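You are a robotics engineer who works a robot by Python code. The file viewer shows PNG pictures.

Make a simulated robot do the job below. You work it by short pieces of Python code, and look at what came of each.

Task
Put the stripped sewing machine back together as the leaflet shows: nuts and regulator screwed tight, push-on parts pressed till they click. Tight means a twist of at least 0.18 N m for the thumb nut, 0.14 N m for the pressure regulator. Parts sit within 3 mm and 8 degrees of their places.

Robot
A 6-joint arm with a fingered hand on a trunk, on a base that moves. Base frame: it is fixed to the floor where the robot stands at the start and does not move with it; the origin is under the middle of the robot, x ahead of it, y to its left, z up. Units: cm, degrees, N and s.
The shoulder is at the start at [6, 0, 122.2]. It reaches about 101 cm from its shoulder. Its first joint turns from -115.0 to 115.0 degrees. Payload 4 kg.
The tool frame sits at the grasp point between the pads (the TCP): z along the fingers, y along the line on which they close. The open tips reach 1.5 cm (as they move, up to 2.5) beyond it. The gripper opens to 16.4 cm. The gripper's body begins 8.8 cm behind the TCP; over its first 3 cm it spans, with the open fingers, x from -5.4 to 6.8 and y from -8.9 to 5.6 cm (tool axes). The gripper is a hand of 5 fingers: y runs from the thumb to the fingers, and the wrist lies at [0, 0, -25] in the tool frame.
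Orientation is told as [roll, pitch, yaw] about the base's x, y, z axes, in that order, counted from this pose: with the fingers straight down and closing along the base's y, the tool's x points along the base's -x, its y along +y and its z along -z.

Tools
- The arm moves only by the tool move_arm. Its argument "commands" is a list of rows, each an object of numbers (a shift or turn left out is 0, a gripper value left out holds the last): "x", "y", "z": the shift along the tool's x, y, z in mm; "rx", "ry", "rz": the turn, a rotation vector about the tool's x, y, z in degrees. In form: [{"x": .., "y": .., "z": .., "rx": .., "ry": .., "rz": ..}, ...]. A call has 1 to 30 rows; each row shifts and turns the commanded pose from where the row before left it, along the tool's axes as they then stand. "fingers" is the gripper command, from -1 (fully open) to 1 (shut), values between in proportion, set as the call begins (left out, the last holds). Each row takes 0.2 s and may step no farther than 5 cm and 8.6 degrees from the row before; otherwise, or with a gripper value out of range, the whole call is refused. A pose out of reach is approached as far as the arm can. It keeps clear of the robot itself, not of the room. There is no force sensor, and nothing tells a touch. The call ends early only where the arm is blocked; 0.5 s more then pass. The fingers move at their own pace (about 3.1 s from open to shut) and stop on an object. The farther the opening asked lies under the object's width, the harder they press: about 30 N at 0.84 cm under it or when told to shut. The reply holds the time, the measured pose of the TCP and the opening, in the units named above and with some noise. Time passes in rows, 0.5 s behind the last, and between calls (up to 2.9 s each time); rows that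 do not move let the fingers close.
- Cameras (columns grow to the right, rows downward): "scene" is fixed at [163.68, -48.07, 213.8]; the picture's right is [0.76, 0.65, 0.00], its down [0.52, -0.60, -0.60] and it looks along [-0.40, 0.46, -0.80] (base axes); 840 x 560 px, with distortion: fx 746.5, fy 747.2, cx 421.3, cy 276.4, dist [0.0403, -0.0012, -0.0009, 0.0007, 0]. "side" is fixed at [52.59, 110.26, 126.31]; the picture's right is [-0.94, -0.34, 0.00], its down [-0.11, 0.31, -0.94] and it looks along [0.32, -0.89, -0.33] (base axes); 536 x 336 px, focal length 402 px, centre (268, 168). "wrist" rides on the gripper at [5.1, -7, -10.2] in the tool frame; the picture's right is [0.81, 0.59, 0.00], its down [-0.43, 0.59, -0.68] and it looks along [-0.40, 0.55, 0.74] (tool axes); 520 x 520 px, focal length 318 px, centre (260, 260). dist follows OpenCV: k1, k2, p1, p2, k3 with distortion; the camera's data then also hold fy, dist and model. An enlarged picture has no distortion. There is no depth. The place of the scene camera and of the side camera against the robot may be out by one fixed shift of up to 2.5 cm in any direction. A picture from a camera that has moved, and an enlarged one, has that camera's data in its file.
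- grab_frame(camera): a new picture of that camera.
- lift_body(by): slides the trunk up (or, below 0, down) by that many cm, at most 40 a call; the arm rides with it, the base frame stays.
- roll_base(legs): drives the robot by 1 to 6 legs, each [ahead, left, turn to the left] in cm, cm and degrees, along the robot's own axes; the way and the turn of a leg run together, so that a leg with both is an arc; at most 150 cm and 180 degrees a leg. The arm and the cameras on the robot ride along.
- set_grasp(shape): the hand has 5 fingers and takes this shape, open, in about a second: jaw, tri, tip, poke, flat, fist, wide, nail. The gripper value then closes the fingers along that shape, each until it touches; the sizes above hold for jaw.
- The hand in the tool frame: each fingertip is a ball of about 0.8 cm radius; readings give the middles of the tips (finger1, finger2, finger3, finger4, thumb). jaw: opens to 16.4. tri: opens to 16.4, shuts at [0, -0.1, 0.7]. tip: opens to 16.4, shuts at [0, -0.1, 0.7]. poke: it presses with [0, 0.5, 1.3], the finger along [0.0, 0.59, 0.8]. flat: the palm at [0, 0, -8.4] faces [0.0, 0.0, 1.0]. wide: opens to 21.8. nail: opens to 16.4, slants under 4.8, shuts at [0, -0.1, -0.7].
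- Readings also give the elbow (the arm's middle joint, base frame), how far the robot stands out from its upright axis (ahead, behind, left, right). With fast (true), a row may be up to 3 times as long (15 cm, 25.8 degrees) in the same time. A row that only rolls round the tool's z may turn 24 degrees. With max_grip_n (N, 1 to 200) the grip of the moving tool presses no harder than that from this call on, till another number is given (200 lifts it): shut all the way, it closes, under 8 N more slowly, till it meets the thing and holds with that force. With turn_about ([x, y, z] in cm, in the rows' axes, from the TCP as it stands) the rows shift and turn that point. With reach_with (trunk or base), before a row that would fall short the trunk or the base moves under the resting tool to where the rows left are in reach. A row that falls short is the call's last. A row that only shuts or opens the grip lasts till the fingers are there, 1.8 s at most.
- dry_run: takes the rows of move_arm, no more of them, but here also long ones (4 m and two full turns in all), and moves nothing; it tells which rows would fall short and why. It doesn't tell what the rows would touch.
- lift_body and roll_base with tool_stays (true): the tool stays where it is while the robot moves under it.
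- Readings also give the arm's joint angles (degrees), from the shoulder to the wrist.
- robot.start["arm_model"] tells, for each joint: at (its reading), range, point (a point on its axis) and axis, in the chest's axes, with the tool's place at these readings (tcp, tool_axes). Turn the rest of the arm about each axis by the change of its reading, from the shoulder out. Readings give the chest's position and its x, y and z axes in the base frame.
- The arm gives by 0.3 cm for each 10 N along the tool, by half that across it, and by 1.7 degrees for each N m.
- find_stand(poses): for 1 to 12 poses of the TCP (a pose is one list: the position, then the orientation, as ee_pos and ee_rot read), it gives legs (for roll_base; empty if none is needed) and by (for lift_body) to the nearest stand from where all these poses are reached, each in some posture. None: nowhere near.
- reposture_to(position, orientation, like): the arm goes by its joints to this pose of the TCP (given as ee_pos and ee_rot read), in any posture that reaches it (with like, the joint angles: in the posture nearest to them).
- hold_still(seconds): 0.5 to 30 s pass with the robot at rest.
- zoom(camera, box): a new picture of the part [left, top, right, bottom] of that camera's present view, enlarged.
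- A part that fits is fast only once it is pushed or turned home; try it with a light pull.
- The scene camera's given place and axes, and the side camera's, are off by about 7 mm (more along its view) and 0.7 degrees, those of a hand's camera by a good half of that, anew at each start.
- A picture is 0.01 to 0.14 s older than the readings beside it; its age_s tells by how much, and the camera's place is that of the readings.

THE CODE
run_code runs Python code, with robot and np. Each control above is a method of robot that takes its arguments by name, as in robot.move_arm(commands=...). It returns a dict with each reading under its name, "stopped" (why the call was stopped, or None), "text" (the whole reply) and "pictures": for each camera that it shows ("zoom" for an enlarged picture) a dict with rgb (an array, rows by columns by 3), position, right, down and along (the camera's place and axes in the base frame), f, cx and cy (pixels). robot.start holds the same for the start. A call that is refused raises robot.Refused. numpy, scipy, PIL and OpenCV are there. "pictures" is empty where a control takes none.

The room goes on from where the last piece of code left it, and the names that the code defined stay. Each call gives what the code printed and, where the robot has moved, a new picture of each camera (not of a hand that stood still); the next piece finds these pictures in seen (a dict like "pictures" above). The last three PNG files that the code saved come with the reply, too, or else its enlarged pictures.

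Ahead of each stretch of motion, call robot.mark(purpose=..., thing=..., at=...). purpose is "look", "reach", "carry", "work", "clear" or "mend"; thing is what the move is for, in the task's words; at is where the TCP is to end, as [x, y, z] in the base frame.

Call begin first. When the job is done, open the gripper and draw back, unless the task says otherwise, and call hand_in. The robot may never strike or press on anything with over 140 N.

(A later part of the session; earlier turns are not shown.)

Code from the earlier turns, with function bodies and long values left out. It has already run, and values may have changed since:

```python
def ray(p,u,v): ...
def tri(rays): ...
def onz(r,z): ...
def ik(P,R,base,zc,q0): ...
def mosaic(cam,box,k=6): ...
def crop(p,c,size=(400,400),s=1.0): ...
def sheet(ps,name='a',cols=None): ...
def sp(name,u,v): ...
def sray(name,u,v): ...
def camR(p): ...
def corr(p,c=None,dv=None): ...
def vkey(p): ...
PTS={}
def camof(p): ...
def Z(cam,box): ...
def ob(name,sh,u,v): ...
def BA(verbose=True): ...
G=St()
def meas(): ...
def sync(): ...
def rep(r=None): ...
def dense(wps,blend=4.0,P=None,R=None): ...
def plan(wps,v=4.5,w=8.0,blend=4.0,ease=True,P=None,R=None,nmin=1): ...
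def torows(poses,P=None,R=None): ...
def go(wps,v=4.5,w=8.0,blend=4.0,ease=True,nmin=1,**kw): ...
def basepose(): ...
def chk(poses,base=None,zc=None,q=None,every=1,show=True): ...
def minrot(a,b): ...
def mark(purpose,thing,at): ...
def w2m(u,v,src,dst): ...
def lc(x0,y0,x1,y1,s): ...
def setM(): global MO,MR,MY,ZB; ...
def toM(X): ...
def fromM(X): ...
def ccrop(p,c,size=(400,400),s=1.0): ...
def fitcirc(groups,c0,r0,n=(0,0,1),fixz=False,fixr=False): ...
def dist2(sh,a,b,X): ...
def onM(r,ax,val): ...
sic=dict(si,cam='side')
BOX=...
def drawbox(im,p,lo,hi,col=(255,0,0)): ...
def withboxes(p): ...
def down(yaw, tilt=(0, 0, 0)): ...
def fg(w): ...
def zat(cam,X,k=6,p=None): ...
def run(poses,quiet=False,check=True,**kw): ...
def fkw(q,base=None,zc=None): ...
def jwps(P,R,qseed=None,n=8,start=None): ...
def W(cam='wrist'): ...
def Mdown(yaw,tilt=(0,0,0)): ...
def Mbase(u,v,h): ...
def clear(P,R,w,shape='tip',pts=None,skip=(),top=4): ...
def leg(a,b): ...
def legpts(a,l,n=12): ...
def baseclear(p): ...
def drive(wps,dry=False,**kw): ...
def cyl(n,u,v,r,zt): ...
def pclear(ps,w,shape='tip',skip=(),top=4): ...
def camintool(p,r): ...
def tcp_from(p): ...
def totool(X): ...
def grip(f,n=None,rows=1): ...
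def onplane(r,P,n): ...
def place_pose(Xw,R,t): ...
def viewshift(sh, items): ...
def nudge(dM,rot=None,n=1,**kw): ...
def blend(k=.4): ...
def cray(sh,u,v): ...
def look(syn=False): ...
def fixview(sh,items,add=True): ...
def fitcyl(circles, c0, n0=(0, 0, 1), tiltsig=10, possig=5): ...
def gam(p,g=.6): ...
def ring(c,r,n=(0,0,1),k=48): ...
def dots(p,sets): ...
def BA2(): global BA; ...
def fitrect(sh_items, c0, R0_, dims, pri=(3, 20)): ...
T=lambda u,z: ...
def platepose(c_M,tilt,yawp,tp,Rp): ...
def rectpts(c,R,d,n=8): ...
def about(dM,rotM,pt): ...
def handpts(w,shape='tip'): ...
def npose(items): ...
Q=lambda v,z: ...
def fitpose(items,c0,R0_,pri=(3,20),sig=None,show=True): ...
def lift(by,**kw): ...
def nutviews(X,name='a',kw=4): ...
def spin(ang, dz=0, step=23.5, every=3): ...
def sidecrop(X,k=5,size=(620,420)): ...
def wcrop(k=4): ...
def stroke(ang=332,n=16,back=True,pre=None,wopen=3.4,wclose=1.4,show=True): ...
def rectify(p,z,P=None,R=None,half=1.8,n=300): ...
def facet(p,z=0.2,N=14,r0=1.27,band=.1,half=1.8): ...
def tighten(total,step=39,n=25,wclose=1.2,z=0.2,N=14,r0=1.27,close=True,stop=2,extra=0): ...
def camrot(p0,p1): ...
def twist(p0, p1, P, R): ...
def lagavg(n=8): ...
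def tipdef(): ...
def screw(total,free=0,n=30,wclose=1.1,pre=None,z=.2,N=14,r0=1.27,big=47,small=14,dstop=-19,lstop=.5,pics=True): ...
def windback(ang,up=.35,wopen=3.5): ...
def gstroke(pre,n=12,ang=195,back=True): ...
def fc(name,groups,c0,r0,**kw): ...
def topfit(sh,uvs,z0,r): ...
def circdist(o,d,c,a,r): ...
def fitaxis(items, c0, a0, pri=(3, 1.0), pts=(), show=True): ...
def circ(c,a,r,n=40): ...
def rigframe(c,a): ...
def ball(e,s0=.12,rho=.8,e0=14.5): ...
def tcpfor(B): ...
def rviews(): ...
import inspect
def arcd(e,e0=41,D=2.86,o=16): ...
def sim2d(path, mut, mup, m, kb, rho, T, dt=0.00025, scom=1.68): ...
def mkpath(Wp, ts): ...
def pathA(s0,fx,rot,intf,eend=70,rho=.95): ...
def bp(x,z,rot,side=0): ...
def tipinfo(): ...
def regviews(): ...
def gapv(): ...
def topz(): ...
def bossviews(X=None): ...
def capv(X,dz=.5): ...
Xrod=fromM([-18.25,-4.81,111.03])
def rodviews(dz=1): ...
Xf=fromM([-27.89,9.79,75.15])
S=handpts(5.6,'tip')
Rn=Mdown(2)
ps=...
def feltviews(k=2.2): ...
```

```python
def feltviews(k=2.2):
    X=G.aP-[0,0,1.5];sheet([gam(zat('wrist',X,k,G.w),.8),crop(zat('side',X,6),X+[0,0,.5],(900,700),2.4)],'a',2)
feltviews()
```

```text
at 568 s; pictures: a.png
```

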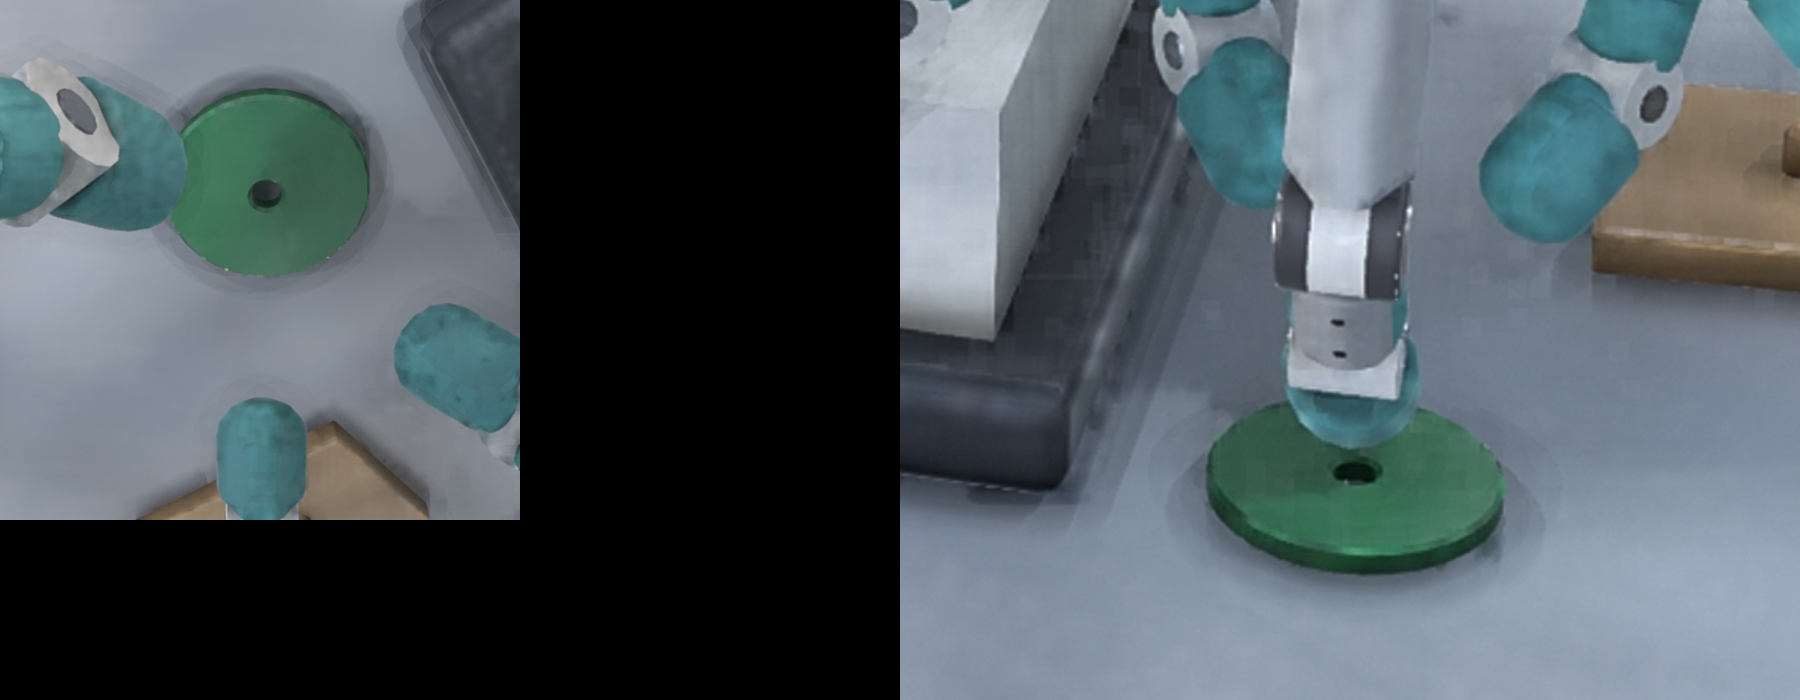

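```python
wp=[(215,103),(262,93),(315,106),(355,140),(368,185),(355,232),(315,266),(268,276),(215,266),(180,235)]
c1,r1=fc('felt w',[('a',wp)],Xf,2.4,fixz=True)
c3,r3=fc('felt all',[('a',wp+[(1208,470),(1225,433),(1275,406),(1430,410),(1480,440),(1502,480),(1475,525),(1420,547),(1355,553),(1280,540),(1225,510)])],Xf,2.4)
print('tool',((c1-G.aP)@G.aR).round(2),toM(c1)-toM(G.aP))
```

```text
felt w [-28.07   9.73  75.15] 2.418 0.052
felt all [-28.02   9.76  75.2 ] 2.392 0.083
tool [0.15 0.05 3.98] [ 0.17 -0.03 -3.98]
at 568 s; pictures: none, as the robot has not moved
```

```python
P0=G.P+MR@np.array([.2,.03,0])
run([(P0-[0,0,z],G.R) for z in (1.0,2.2,3.1,3.5,3.7)],quiet=True);look();print(G.r['fingertips'])
run([(G.P-[0,0,z],G.R) for z in (.2,.3,.3,.3,.3)],quiet=True,fingers=1,max_grip_n=5);look();print(G.r['fingertips']);feltviews()
```

```text
true M [-28.21   9.87  75.52] z-axis [0.007, 0.002, -1.0] yaw 1.8 dev [-0.02  0.05  0.07] [ 0.14 -0.42 -0.2 ] w 5.54
[[11.32, -3.65, -1.11], [2.08, 2.89, -0.3], [-2.11, 2.88, -0.28], [-11.23, -3.65, -1.09], [0.09, -3.48, -0.31]]
  true M [-28.04   9.97  75.11] z-axis [0.008, 0.003, -1.0] yaw 1.9 dev [ 0.15  0.15 -0.04] [ 0.15 -0.44 -0.11] w 4.32
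[[10.57, -3.43, -0.51], [1.62, 2.15, -0.74], [-1.55, 2.24, -0.65], [-10.73, -3.52, -0.47], [-0.04, -3.12, -0.84]]
at 571 s; pictures: scene, wrist, side, a.png
```

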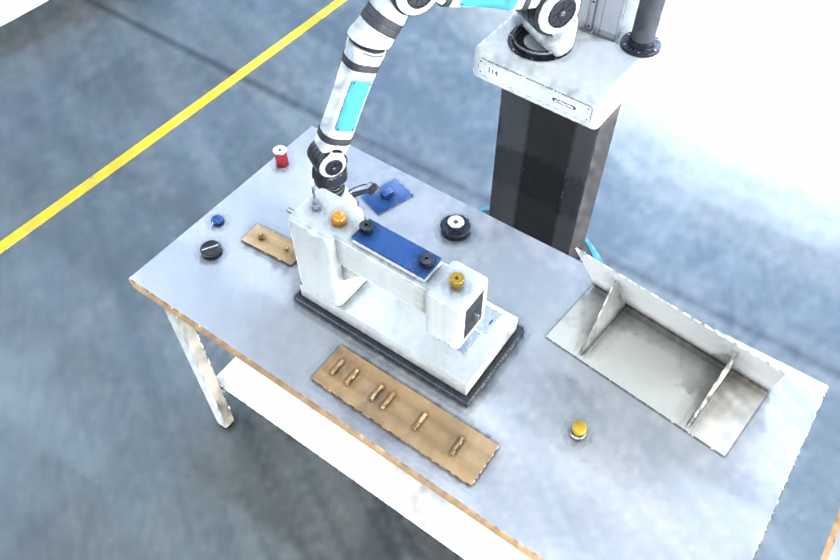

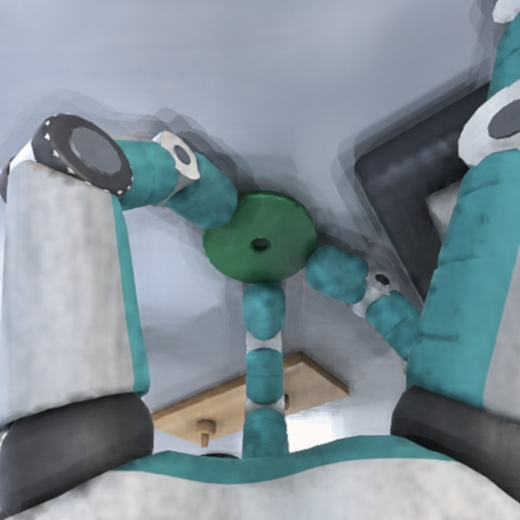

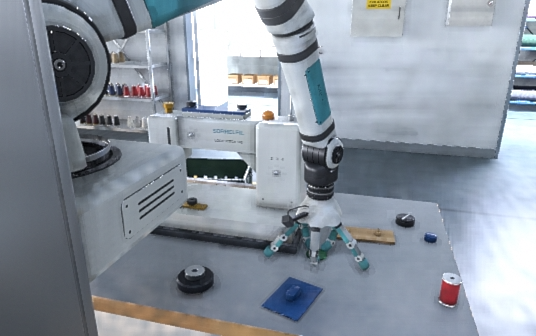

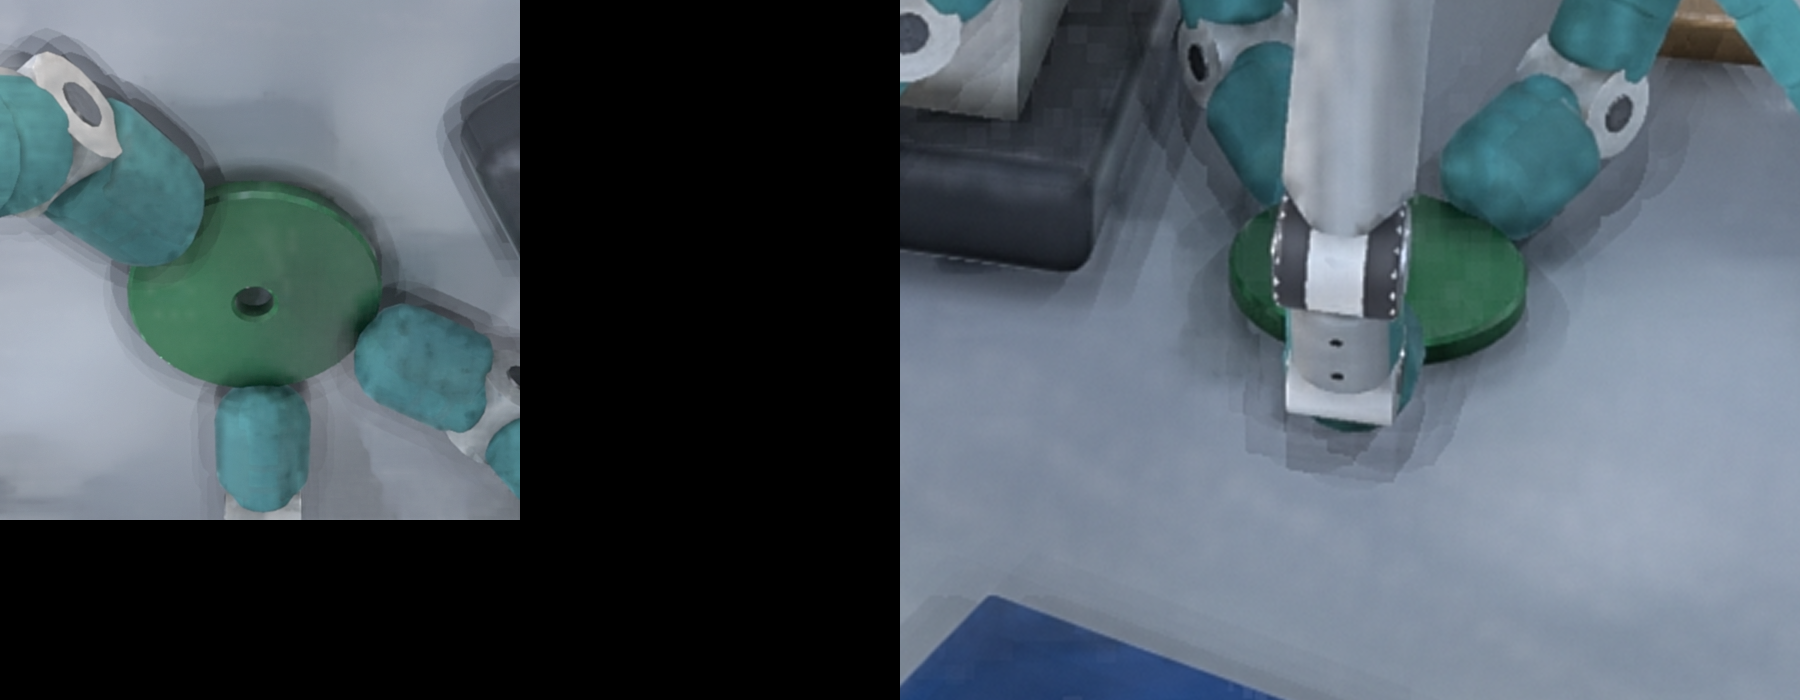

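```python
run([(G.P+[0,0,z],G.R) for z in (.8,1.6,2.4)],quiet=True);look();print(G.r['fingertips']);feltviews()
```

```text
true M [-27.93   9.89  77.62] z-axis [0.006, 0.002, -1.0] yaw 1.9 dev [0.26 0.07 0.07] [ 0.11 -0.34 -0.09] w 4.32
[[9.48, -3.0, 0.24], [1.62, 2.25, -0.8], [-1.55, 2.24, -0.65], [-9.8, -3.25, 0.08], [-0.04, -3.12, -0.84]]
at 572 s; pictures: scene, wrist, side, a.png
```

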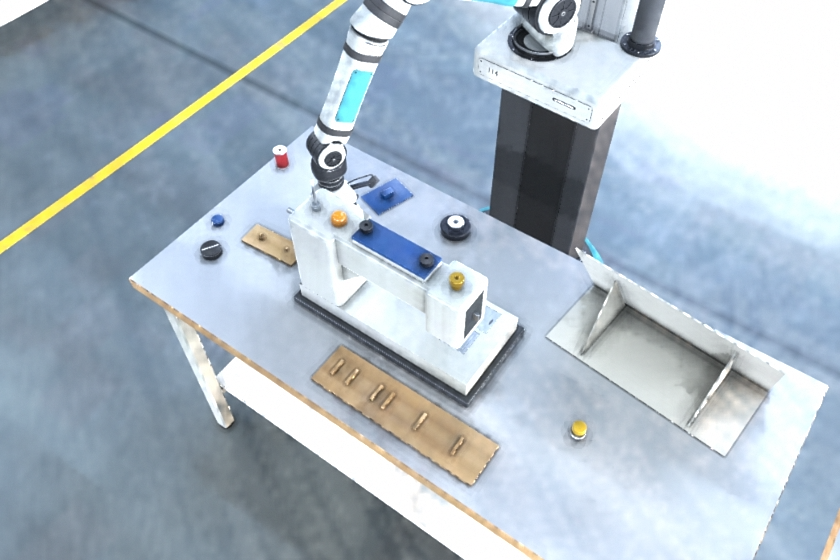

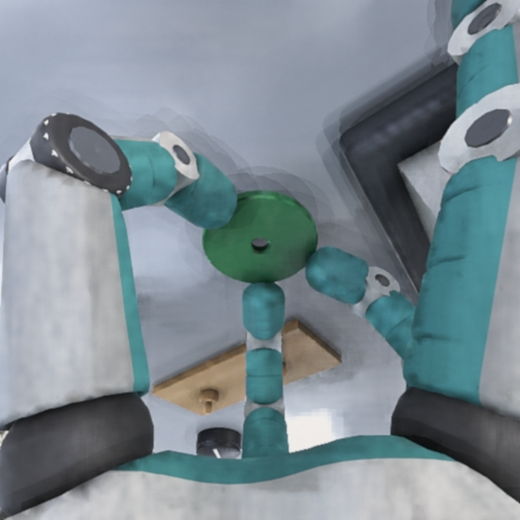

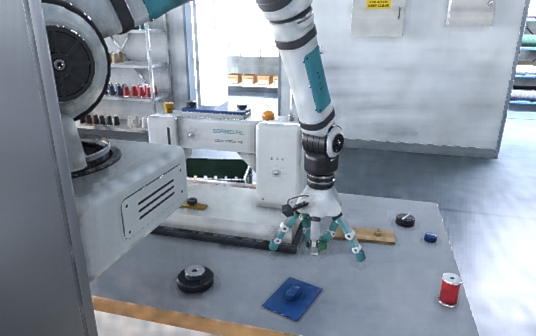

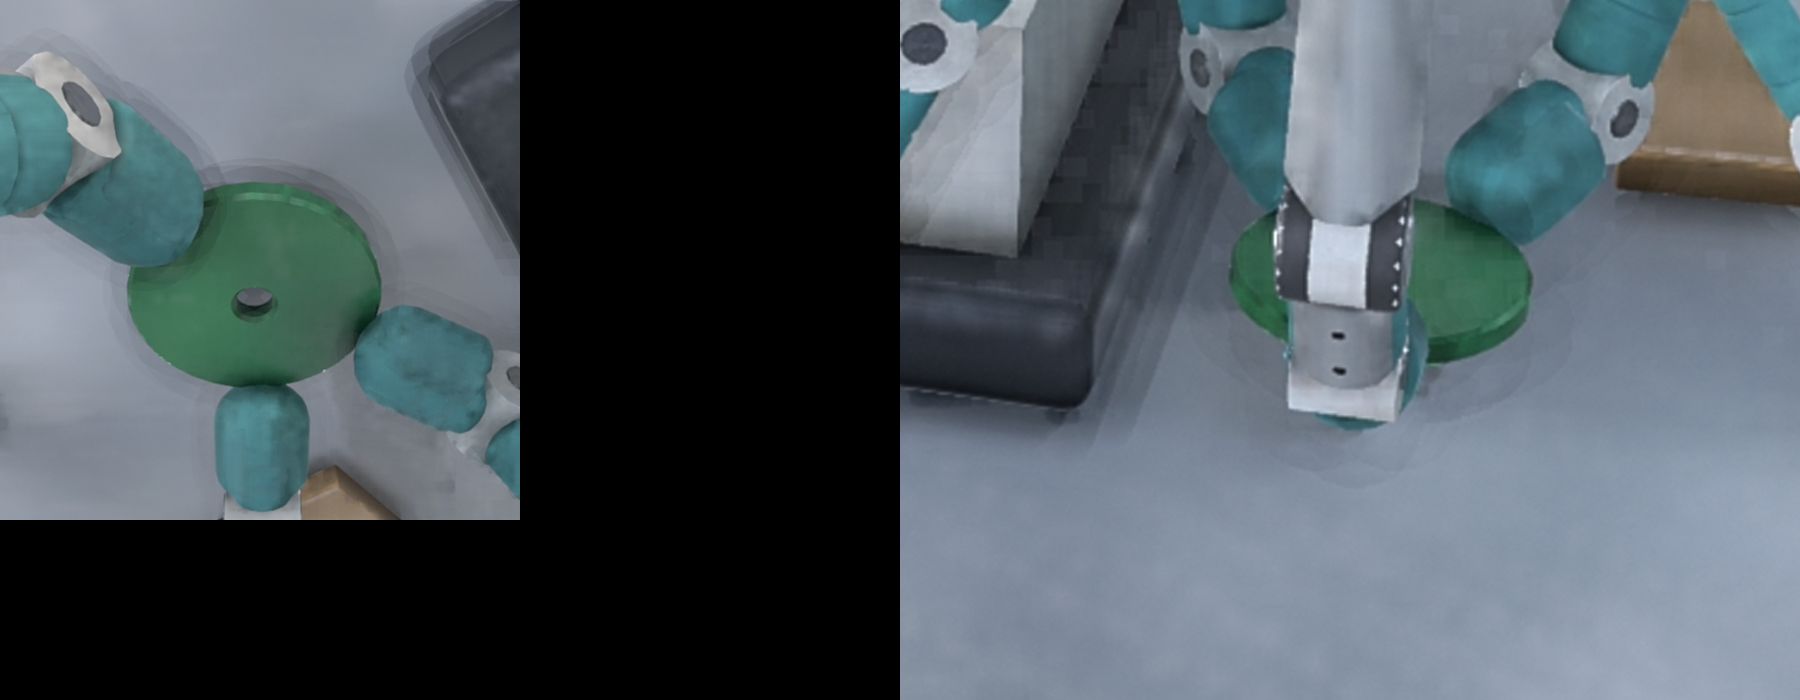

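```python
Xh_=onz(cray('a',254,304),G.aP[2]+.05);fT=(Xh_-G.aP)@G.aR;print(fT.round(2));blend(.5)
Rn2=Mdown(15);Ph=np.r_[(Xrod-Rn2@np.r_[fT[:2],0])[:2],112.5]
mark('carry','green felt disc',np.r_[Ph[:2],105.1])
ps=plan([(fromM([-29,11,88]),Mdown(5)),(fromM([-27,9,110]),Mdown(12)),(fromM([-22,1,113]),Rn2),(Ph,Rn2)],v=2.1,blend=6)
ps=[(G.P+[0,0,.4],G.R)]+ps
pclear(ps,4.4,'tip');run(ps,quiet=True);look();print(G.r['fingertips']);rodviews()
```

```text
[-0.05 -0.17 -0.05]
26 rows, ikerr 0.00 q end [ 10.  38.   0.  72.  -0.  70. -27.] min [ 10.  24.   0.  72.  -0.  26. -36.] max [ 26.  58.   0. 104.   0.  70. -27.] [(-0.03, 'spstud', 'f2', 23), (0.55, 'spstud', 'f3', 23), (1.04, 'spstud', 'thumb', 25), (1.45, 'bed', 'f2', 0)]
  true M [-18.1   -4.83 112.66] z-axis [-0.003, 0.001, -1.0] yaw 14.9 dev [0.06 0.13 0.16] [ 0.08  0.15 -0.11] w 0.0
[[10.23, -3.31, -0.05], [0.63, 0.38, -0.25], [-0.66, 0.33, -0.26], [-9.38, -2.92, 0.31], [0.01, -0.78, -0.69]]
at 578 s; pictures: scene, wrist, side, a.png
```

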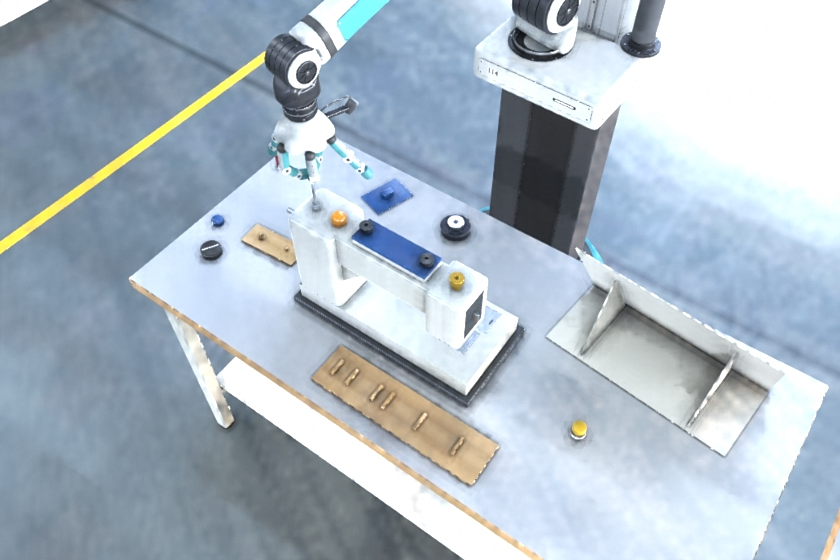

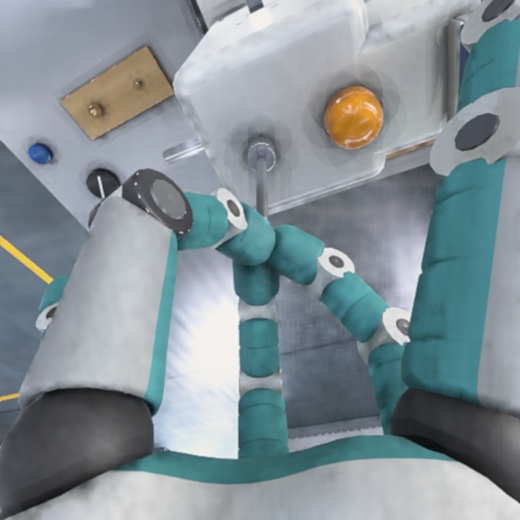

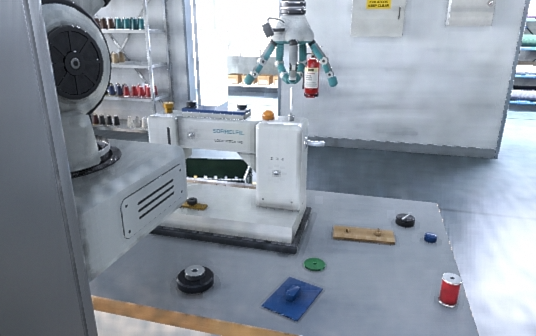

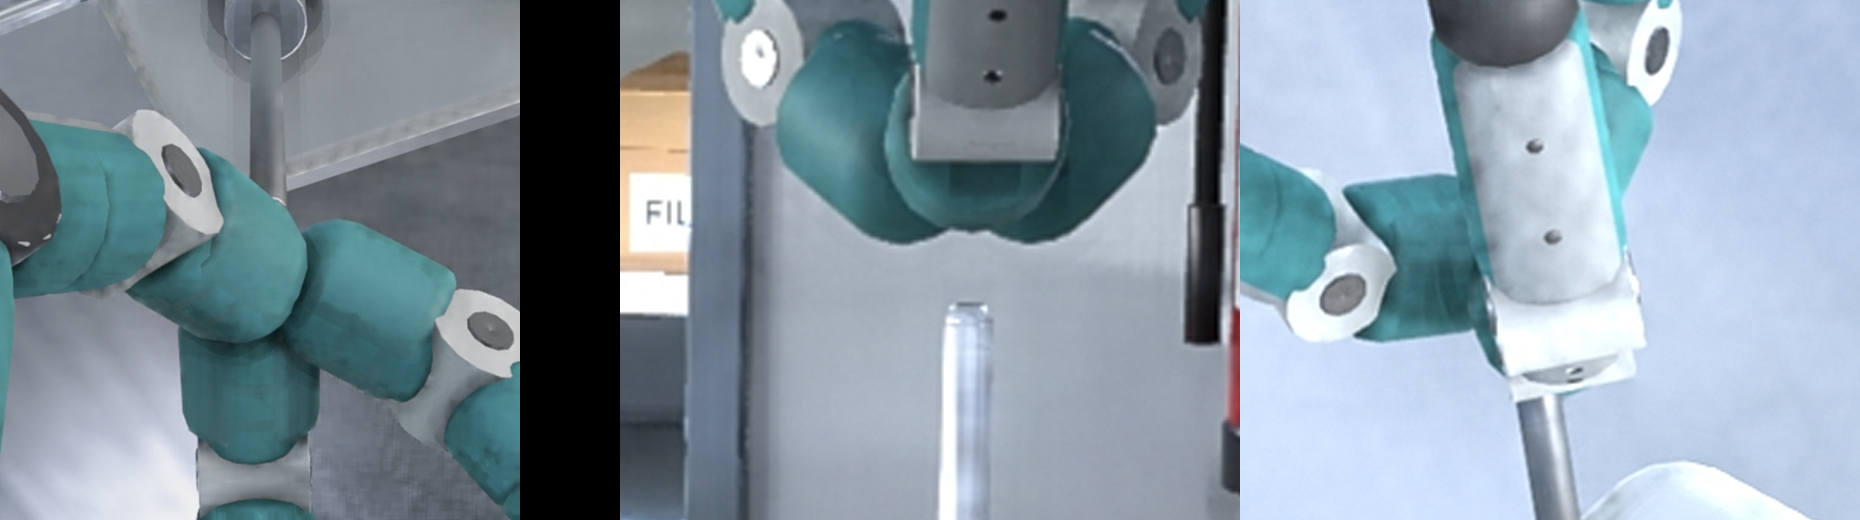

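```python
o,d=ray(corr(sic),315,264);Xf=onz((o,d),75.15);print(toM(Xf))
Xhd=fromM([-26,26.5,76.5])
print({k:toM(v) for k,v in PTS.items() if k.startswith('fp')})
sheet([crop(zat('side',Xf,6),Xf,(620,620),2.2),crop(zat('side',Xhd,6),Xhd-[0,0,1],(620,620),1.6),crop(zat('scene',Xhd,6),Xhd,(620,620),1.5)],'a')
```

```text
[-28.36  14.4   75.15]
{'fp1': array([-31.24,  22.8 ,  75.09]), 'fp2': array([-28.02,  33.23,  75.09]), 'fp3': array([-20.67,  30.91,  75.09]), 'fp4': array([-23.91,  20.5 ,  75.09])}
at 578 s; pictures: a.png
```

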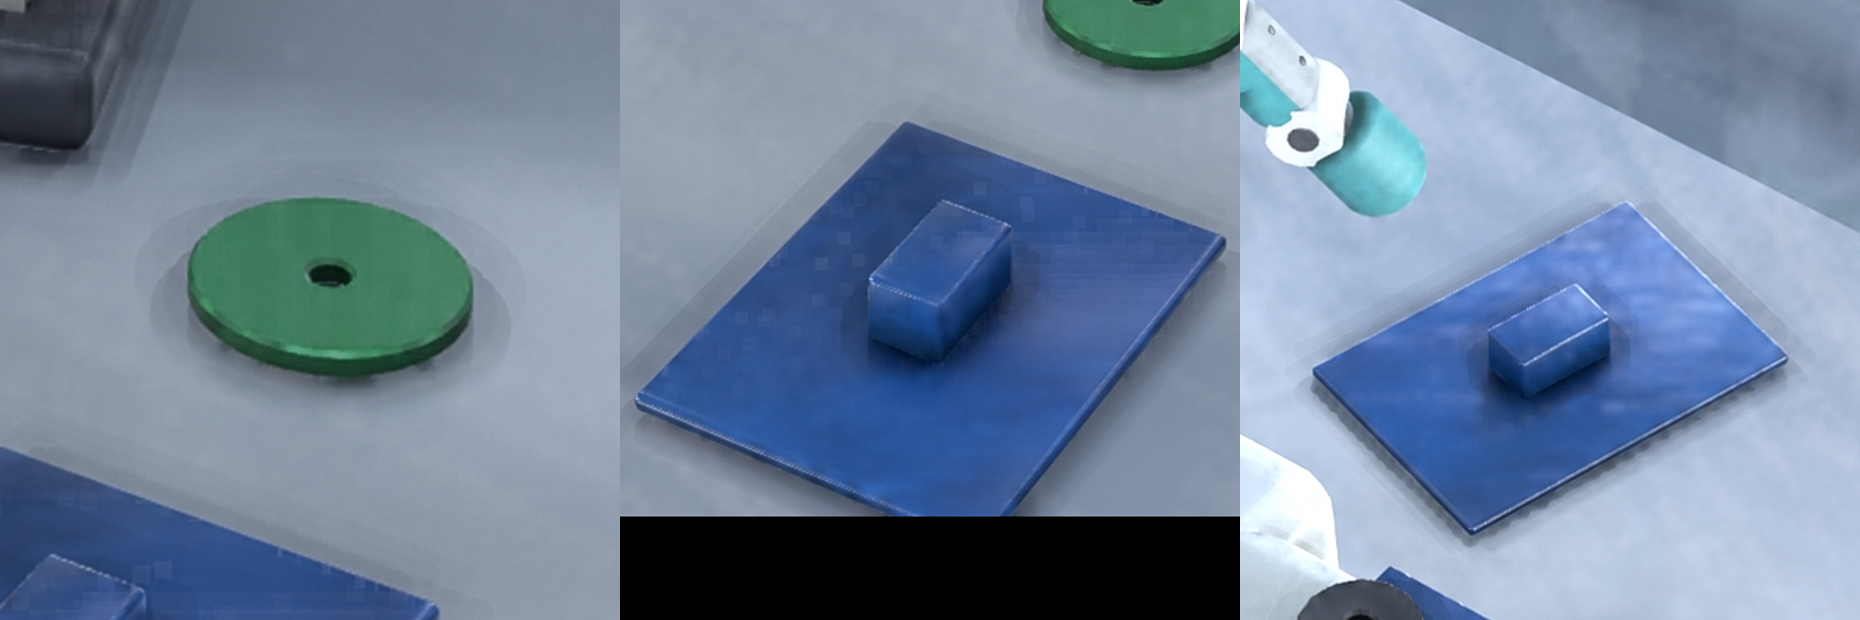

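```python
A_=[(944,201),(1012,224),(940,308),(868,282)];B_=[(1488,329),(1577,284),(1609,317),(1524,365)]
HC=[]
for a_ in A_:
    X,e=min((tri([cray('a',*a_),cray('a',*b_)]) for b_ in B_),key=lambda t:t[1].sum()+abs(t[0][2]-76.7));HC.append(X);print(toM(X),e)
HC=np.array(HC);Xhd=HC.mean(0);print(toM(Xhd),np.linalg.norm(HC[0]-HC[1]),np.linalg.norm(HC[1]-HC[2]))
Xf=onz(cray('a',330,272),75.17);print(toM(Xf))
L_=(PTS['fp2']-PTS['fp1'])@MR;print(np.degrees(np.arctan2(L_[1],L_[0])))
```

```text
[-25.62  25.21  76.66] [0.02 0.02]
[-27.18  25.68  76.74] [0.03 0.03]
[-26.27  28.59  76.65] [0.02 0.02]
[-24.74  28.1   76.62] [0.06 0.06]
[-25.95  26.89  76.67] 1.6269283073067728 3.0522391725375035
[-28.23  14.21  75.17]
72.82701767503636
at 578 s; pictures: none, as the robot has not moved
```

```python
blend(.5);Rn=Mdown(10);mark('mend','green felt disc',Xf)
ps=plan([(fromM([-22,4,113]),Mdown(13)),(fromM([-28,14,98]),Rn),(Xf+[0,0,3.2],Rn)],v=4.5,blend=7);pclear(ps+[(Xf+[0,0,1.2],Rn)],5.6,'tip',top=6,skip=('table',))
run(ps,quiet=True,fingers=fg(5.6));look();print(G.r['fingertips']);feltviews()
```

```text
13 rows, ikerr 0.00 q end [ 27.  57.   0. 103.  -0.  20. -39.] min [ 12.  24.   0.  78.  -0.  20. -39.] max [ 27.  57.   0. 111.  -0.  68. -28.] [(0.35, 'spstud', 'f2', 0), (0.65, 'plinth', 'f2', 12), (0.65, 'spstud', 'f3', 0), (0.75, 'bed', 'f2', 12), (1.39, 'fplate', 'thumb', 12), (2.77, 'fplate', 'f1', 12)]
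  true M [-28.48  14.19  78.28] z-axis [0.003, 0.002, -1.0] yaw 9.9 dev [-0.25 -0.01 -0.09] [ 0.1  -0.16 -0.07] w 5.54
[[11.22, -3.6, -0.92], [2.08, 2.93, -0.26], [-2.1, 2.9, -0.36], [-11.27, -3.63, -1.01], [0.02, -3.65, -0.24]]
at 582 s; pictures: scene, wrist, side, a.png
```

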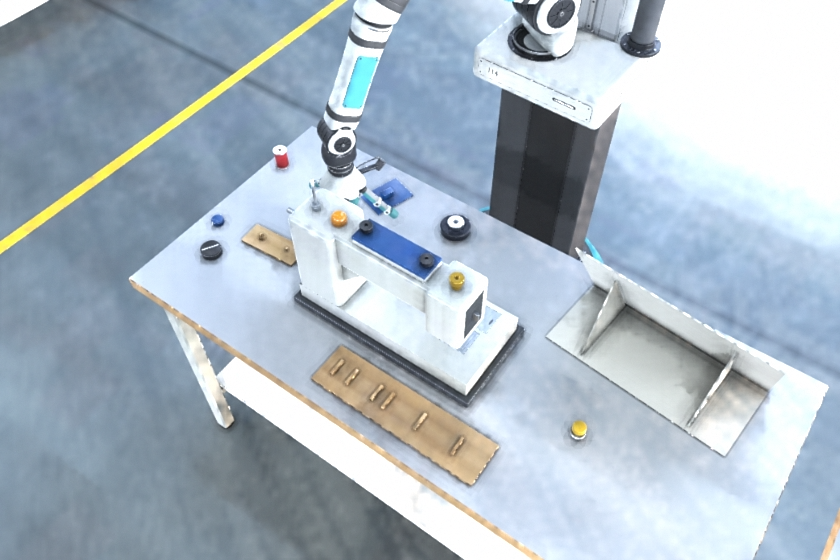

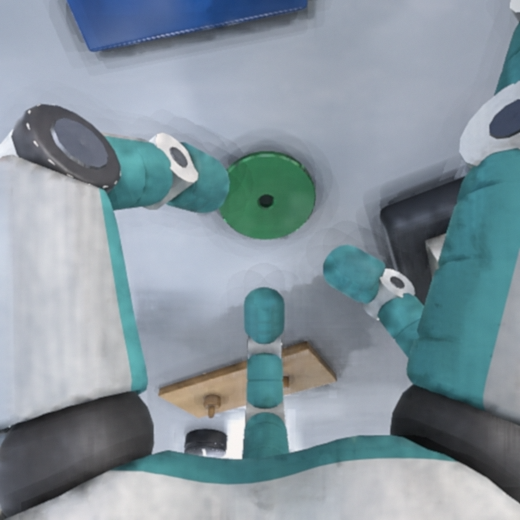

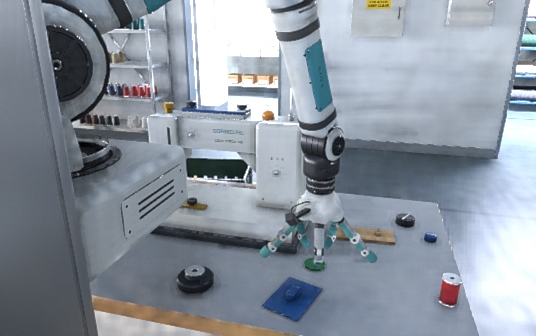

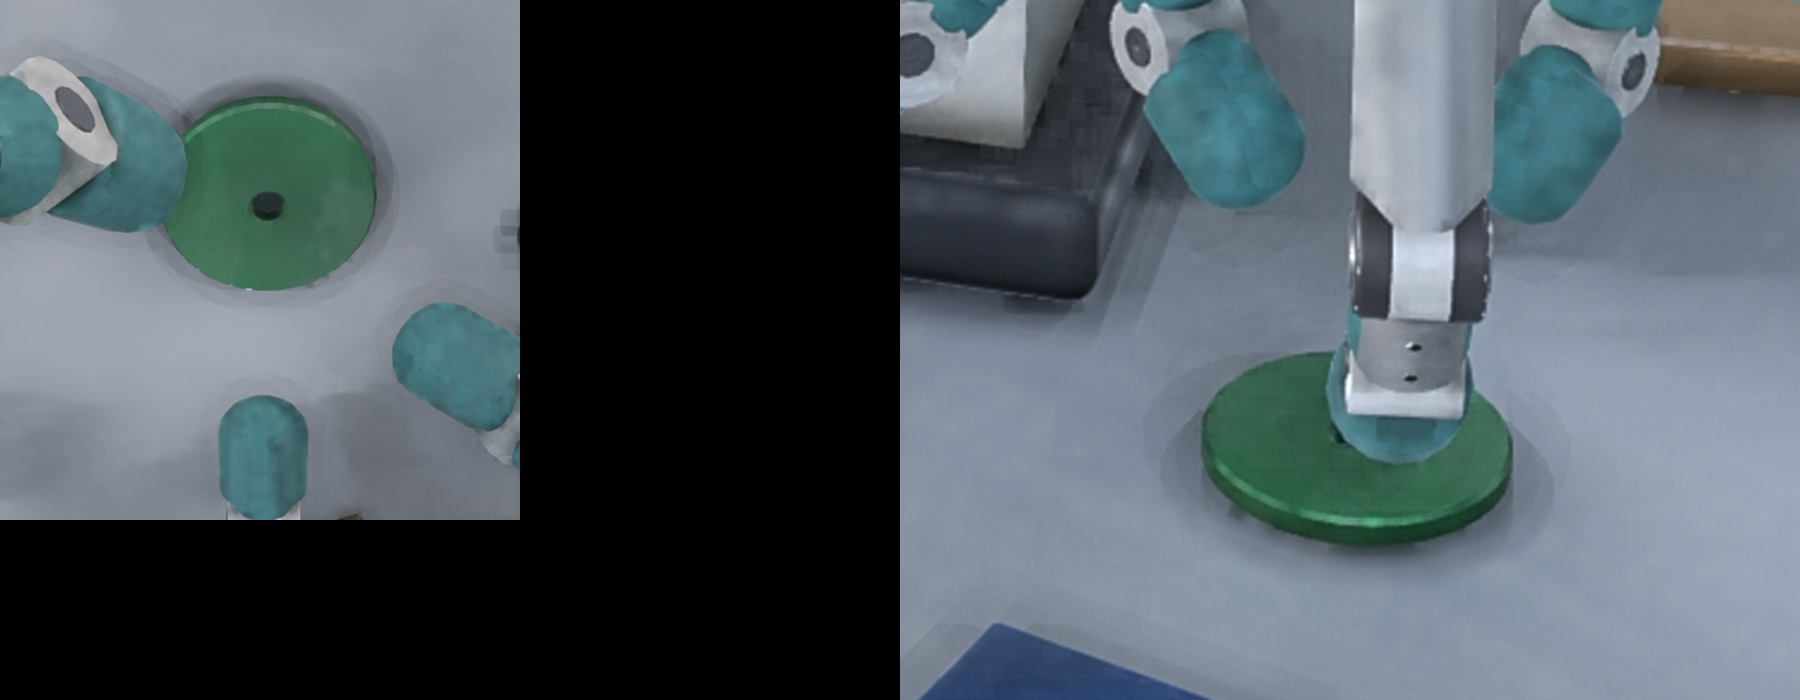

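```python
wp=[(215,113),(268,102),(320,114),(360,148),(375,195),(360,245),(320,279),(268,290),(215,279),(176,245)]
c1,r1=fc('felt w',[('a',wp)],Xf,2.4,fixz=True);dv=toM(c1)-toM(G.aP);print(dv)
P0=G.P+MR@np.array([dv[0],dv[1]+.05,0])
run([(P0-[0,0,z],G.R) for z in (1.0,2.1,2.7,2.95)],quiet=True)
run([(G.P-[0,0,z],G.R) for z in (.25,.42,.42,.42)],quiet=True,fingers=1,max_grip_n=4);G.w=W();G.aP,G.aR=tcp_from(G.w);print(toM(G.aP),toM(G.P),G.r['fingertips'],G.r['width'])
blend(.4)
R18=Mdown(16);Pt=np.r_[(Xhd-R18@np.array([0,-.2,0]))[:2],77.0]
ps=[(G.P+[0,0,.9],G.R),(G.P+[0,0,1.8],G.R)];Pk=ps[-1][0]
ps+=plan([(Pk+MR@np.array([.5,3,1.1]),Mdown(11)),(Pt+[0,0,.8],R18),(Pt,R18)],v=2.6,blend=1.2,P=Pk,R=G.R,ease=False)+[(Pt,R18)]
mark('mend','green felt disc',Pt);print(len(ps))
run(ps,quiet=True);look();print(G.r['fingertips']);feltviews()
```

```text
felt w [-28.18  14.38  75.17] 2.396 0.037
[ 0.3   0.18 -3.11]
[-28.17  14.38  75.14] [-27.93  14.44  75.  ] [[10.73, -3.53, -0.63], [1.47, 2.21, -0.85], [-1.74, 2.29, -0.79], [-10.7, -3.54, -0.71], [0.08, -3.09, -0.72]] 4.46
9
  true M [-25.93  26.47  76.97] z-axis [0.001, -0.005, -1.0] yaw 16.1 dev [-0.03 -0.23 -0.03] [-0.28 -0.04  0.07] w 4.39
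[[9.73, -3.2, 0.06], [1.47, 2.21, -0.85], [-1.65, 2.09, -0.65], [-9.83, -3.23, 0.0], [0.05, -3.08, -0.79]]
at 586 s; pictures: scene, wrist, side, a.png
```

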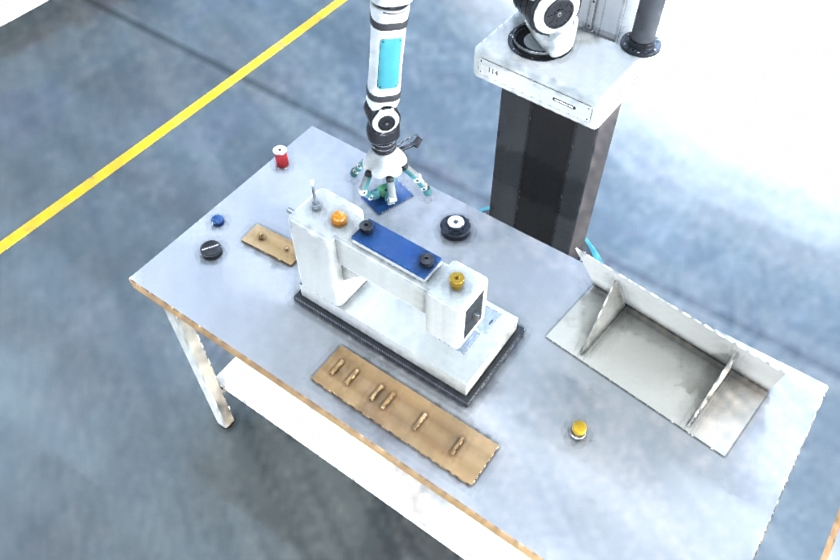

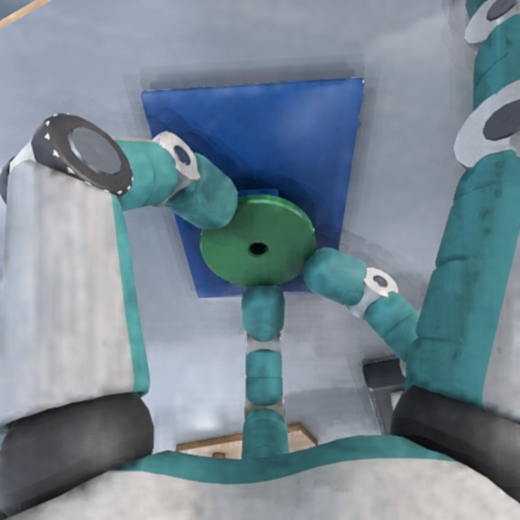

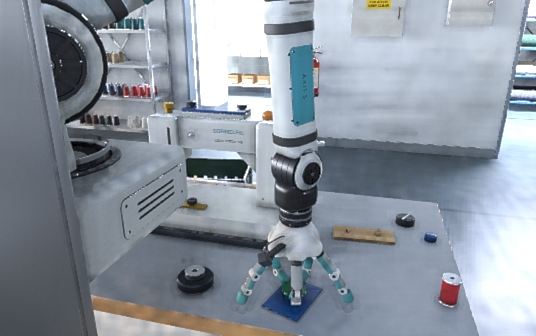

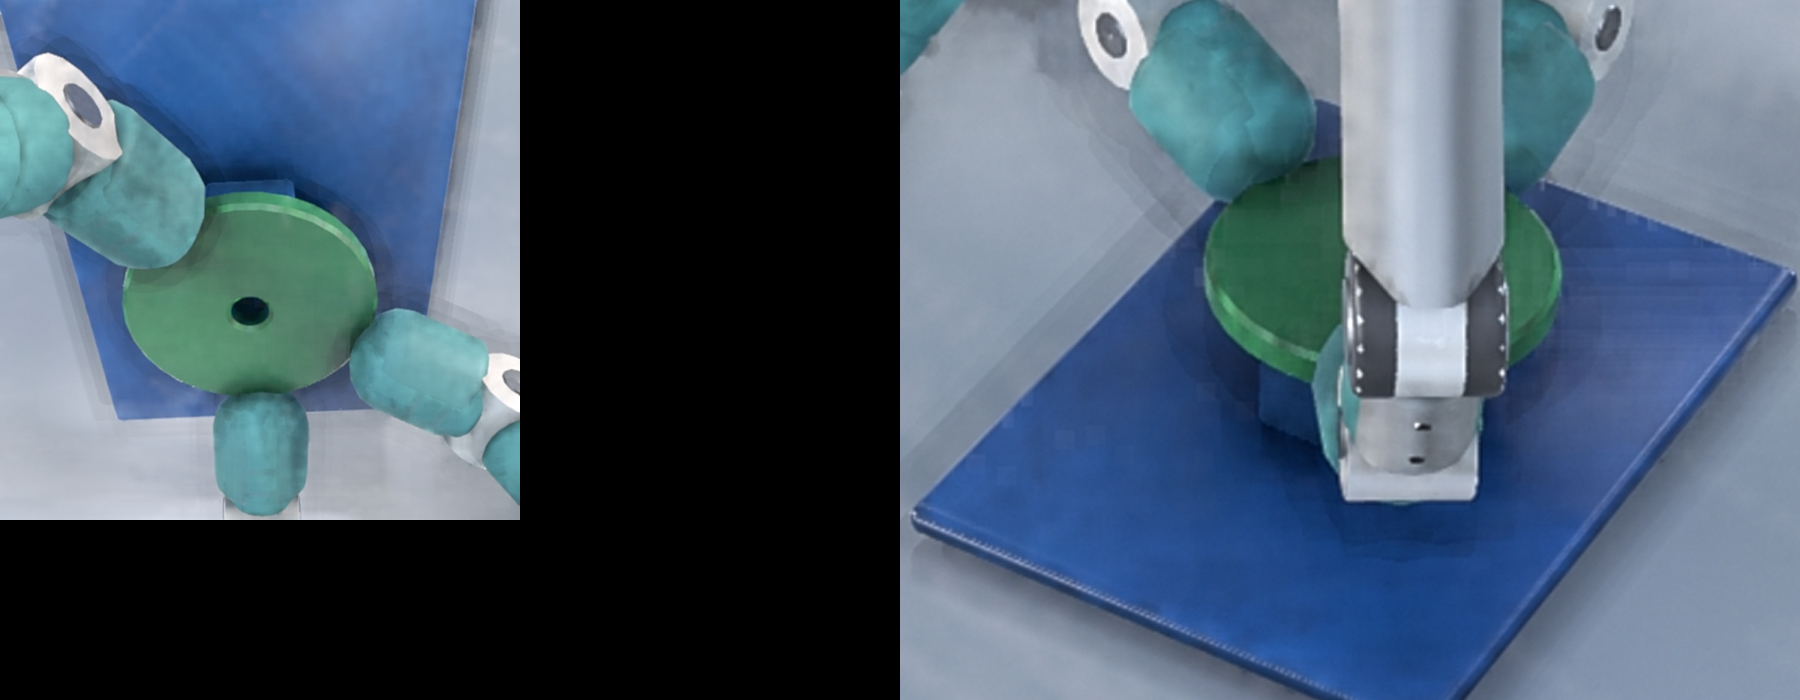

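```python
Xfe=onz(cray('a',250,313),G.aP[2]+.2);print(toM(Xfe),toM(Xhd))
P,R=G.P.copy(),G.R.copy()
run([(P-[0,0,.05],R),(P-[0,0,.05],R),(P+[0,0,.6],R),(P+[0,0,1.3],R)],quiet=True,fingers=fg(6.5))
G.r=robot.set_grasp(shape='jaw');look();print(G.r['fingertips'],G.r['width'])
X=Xhd+[0,0,.4];sheet([gam(zat('wrist',X,2.5,G.w),.8),crop(zat('side',X,6),X,(620,520),2.2),crop(zat('scene',X,6),X,(620,520),2.2)],'a')
```

```text
[-26.12  26.57  77.17] [-25.95  26.89  76.67]
  true M [-25.92  26.68  78.16] z-axis [0.002, -0.0, -1.0] yaw 16.1 dev [-0.02 -0.02 -0.14] [-0.01 -0.11  0.07] w 15.62
[[8.55, -2.76, 0.55], [5.26, 7.18, 0.7], [-5.16, 7.08, 0.71], [-8.64, -2.83, 0.57], [-0.06, -8.83, 0.71]] 15.62
at 590 s; pictures: scene, wrist, side, a.png
```

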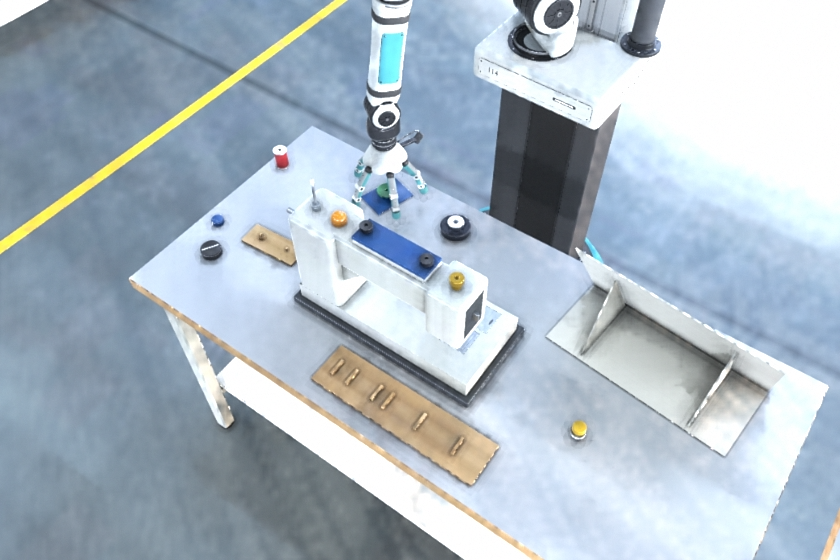

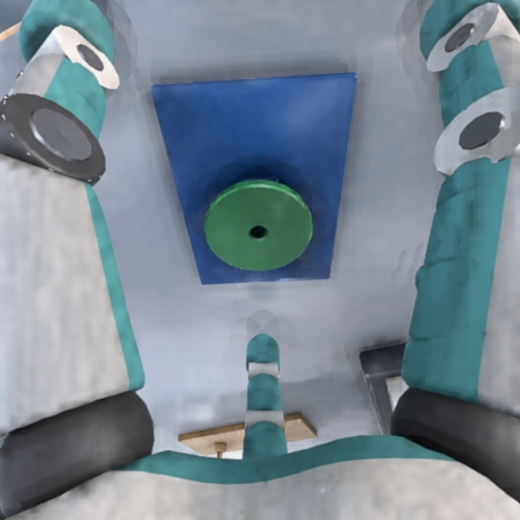

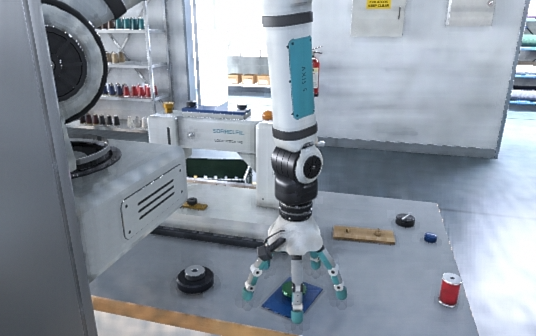

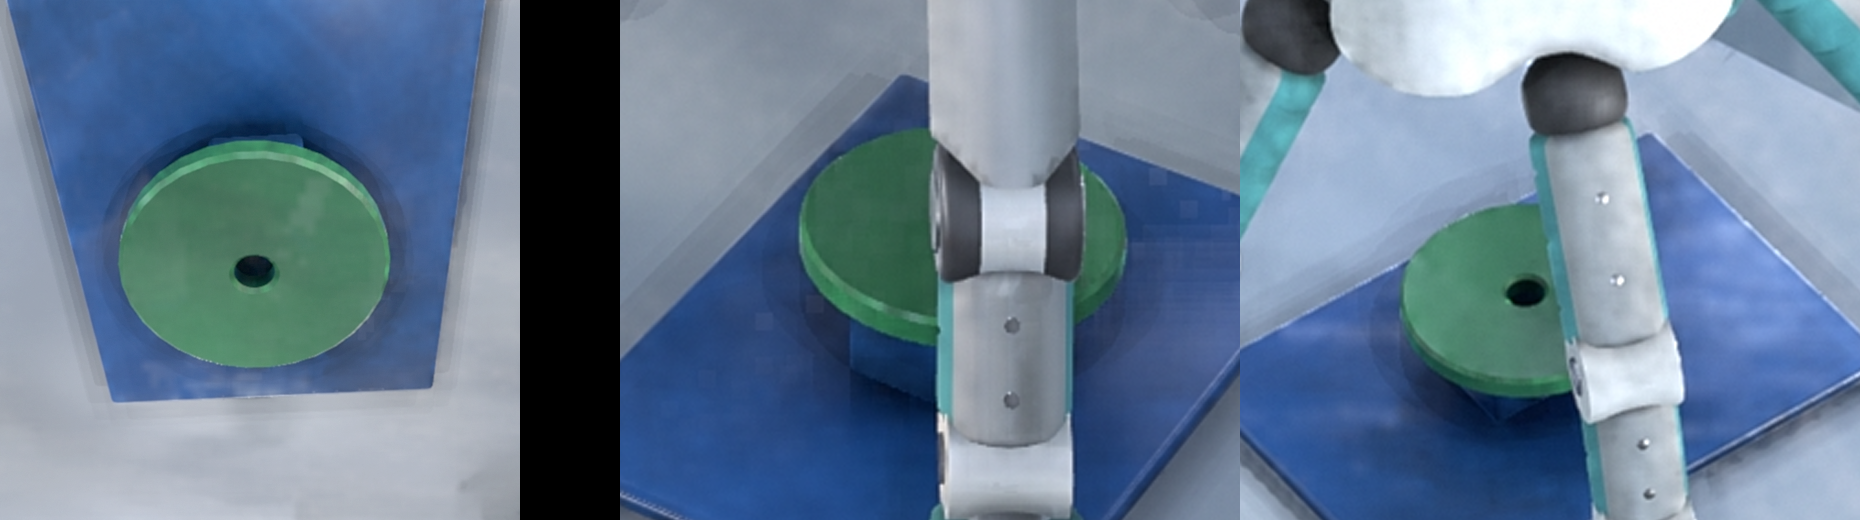

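```python
wp=[(121,250),(140,200),(195,163),(255,153),(315,163),(370,203),(388,255),(370,310),(320,353),(255,367),(190,353),(140,310)]
c1,r1=fc('felt w',[('a',wp)],Xhd+[0,0,.42],2.38,fixz=True);X2,e=tri([cray('a',254,273),cray('a',1526,291)]);print(toM(X2),e)
t=(c1-G.aP)@G.aR;print(t.round(2))
P0=G.P+G.aR@np.array([t[0]+.05,t[1]-.1,0]);dz=G.P[2]-76.87
rows=[(G.P,G.R)]*4+[(P0-[0,0,dz*k],G.R) for k in (.1,.3,.55,.8,1,1)]
run(rows,quiet=True,fingers=fg(5.5),max_grip_n=8);look();print(G.r['fingertips'],G.r['width'])
run([(G.P,G.R)]*4,quiet=True,fingers=fg(3.6));look();print(G.r['fingertips'],G.r['width'])
def fv2(X=None):
    X=G.aP if X is None else X;sheet([gam(zat('wrist',X,3,G.w),.8),crop(zat('side',X,6),X,(620,520),2.8),crop(zat('scene',X,6),X,(620,520),2.6)],'a')
fv2()
```

```text
felt w [-26.12  26.71  77.09] 2.39 0.048
[-26.11  26.78  77.24] [0. 0.]
[-0.18 -0.09  1.07]
  true M [-25.98  26.81  76.89] z-axis [0.002, -0.002, -1.0] yaw 15.9 dev [ 0.1  -0.04  0.02] [-0.12 -0.11 -0.08] w 5.53
[[3.26, -1.06, 0.58], [2.03, 2.98, 0.6], [-2.07, 2.97, 0.62], [-3.43, -1.14, 0.62], [0.01, -3.55, 0.69]] 5.53
  true M [-26.06  26.84  76.74] z-axis [0.002, -0.001, -1.0] yaw 16.2 dev [ 0.02 -0.01 -0.13] [-0.05 -0.11  0.18] w 3.68
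[[2.16, -0.83, 0.42], [1.1, 1.56, 0.25], [-1.34, 1.78, 0.57], [-1.71, -0.48, 0.29], [-0.05, -1.98, 0.42]] 3.68
at 596 s; pictures: scene, wrist, side, a.png
```

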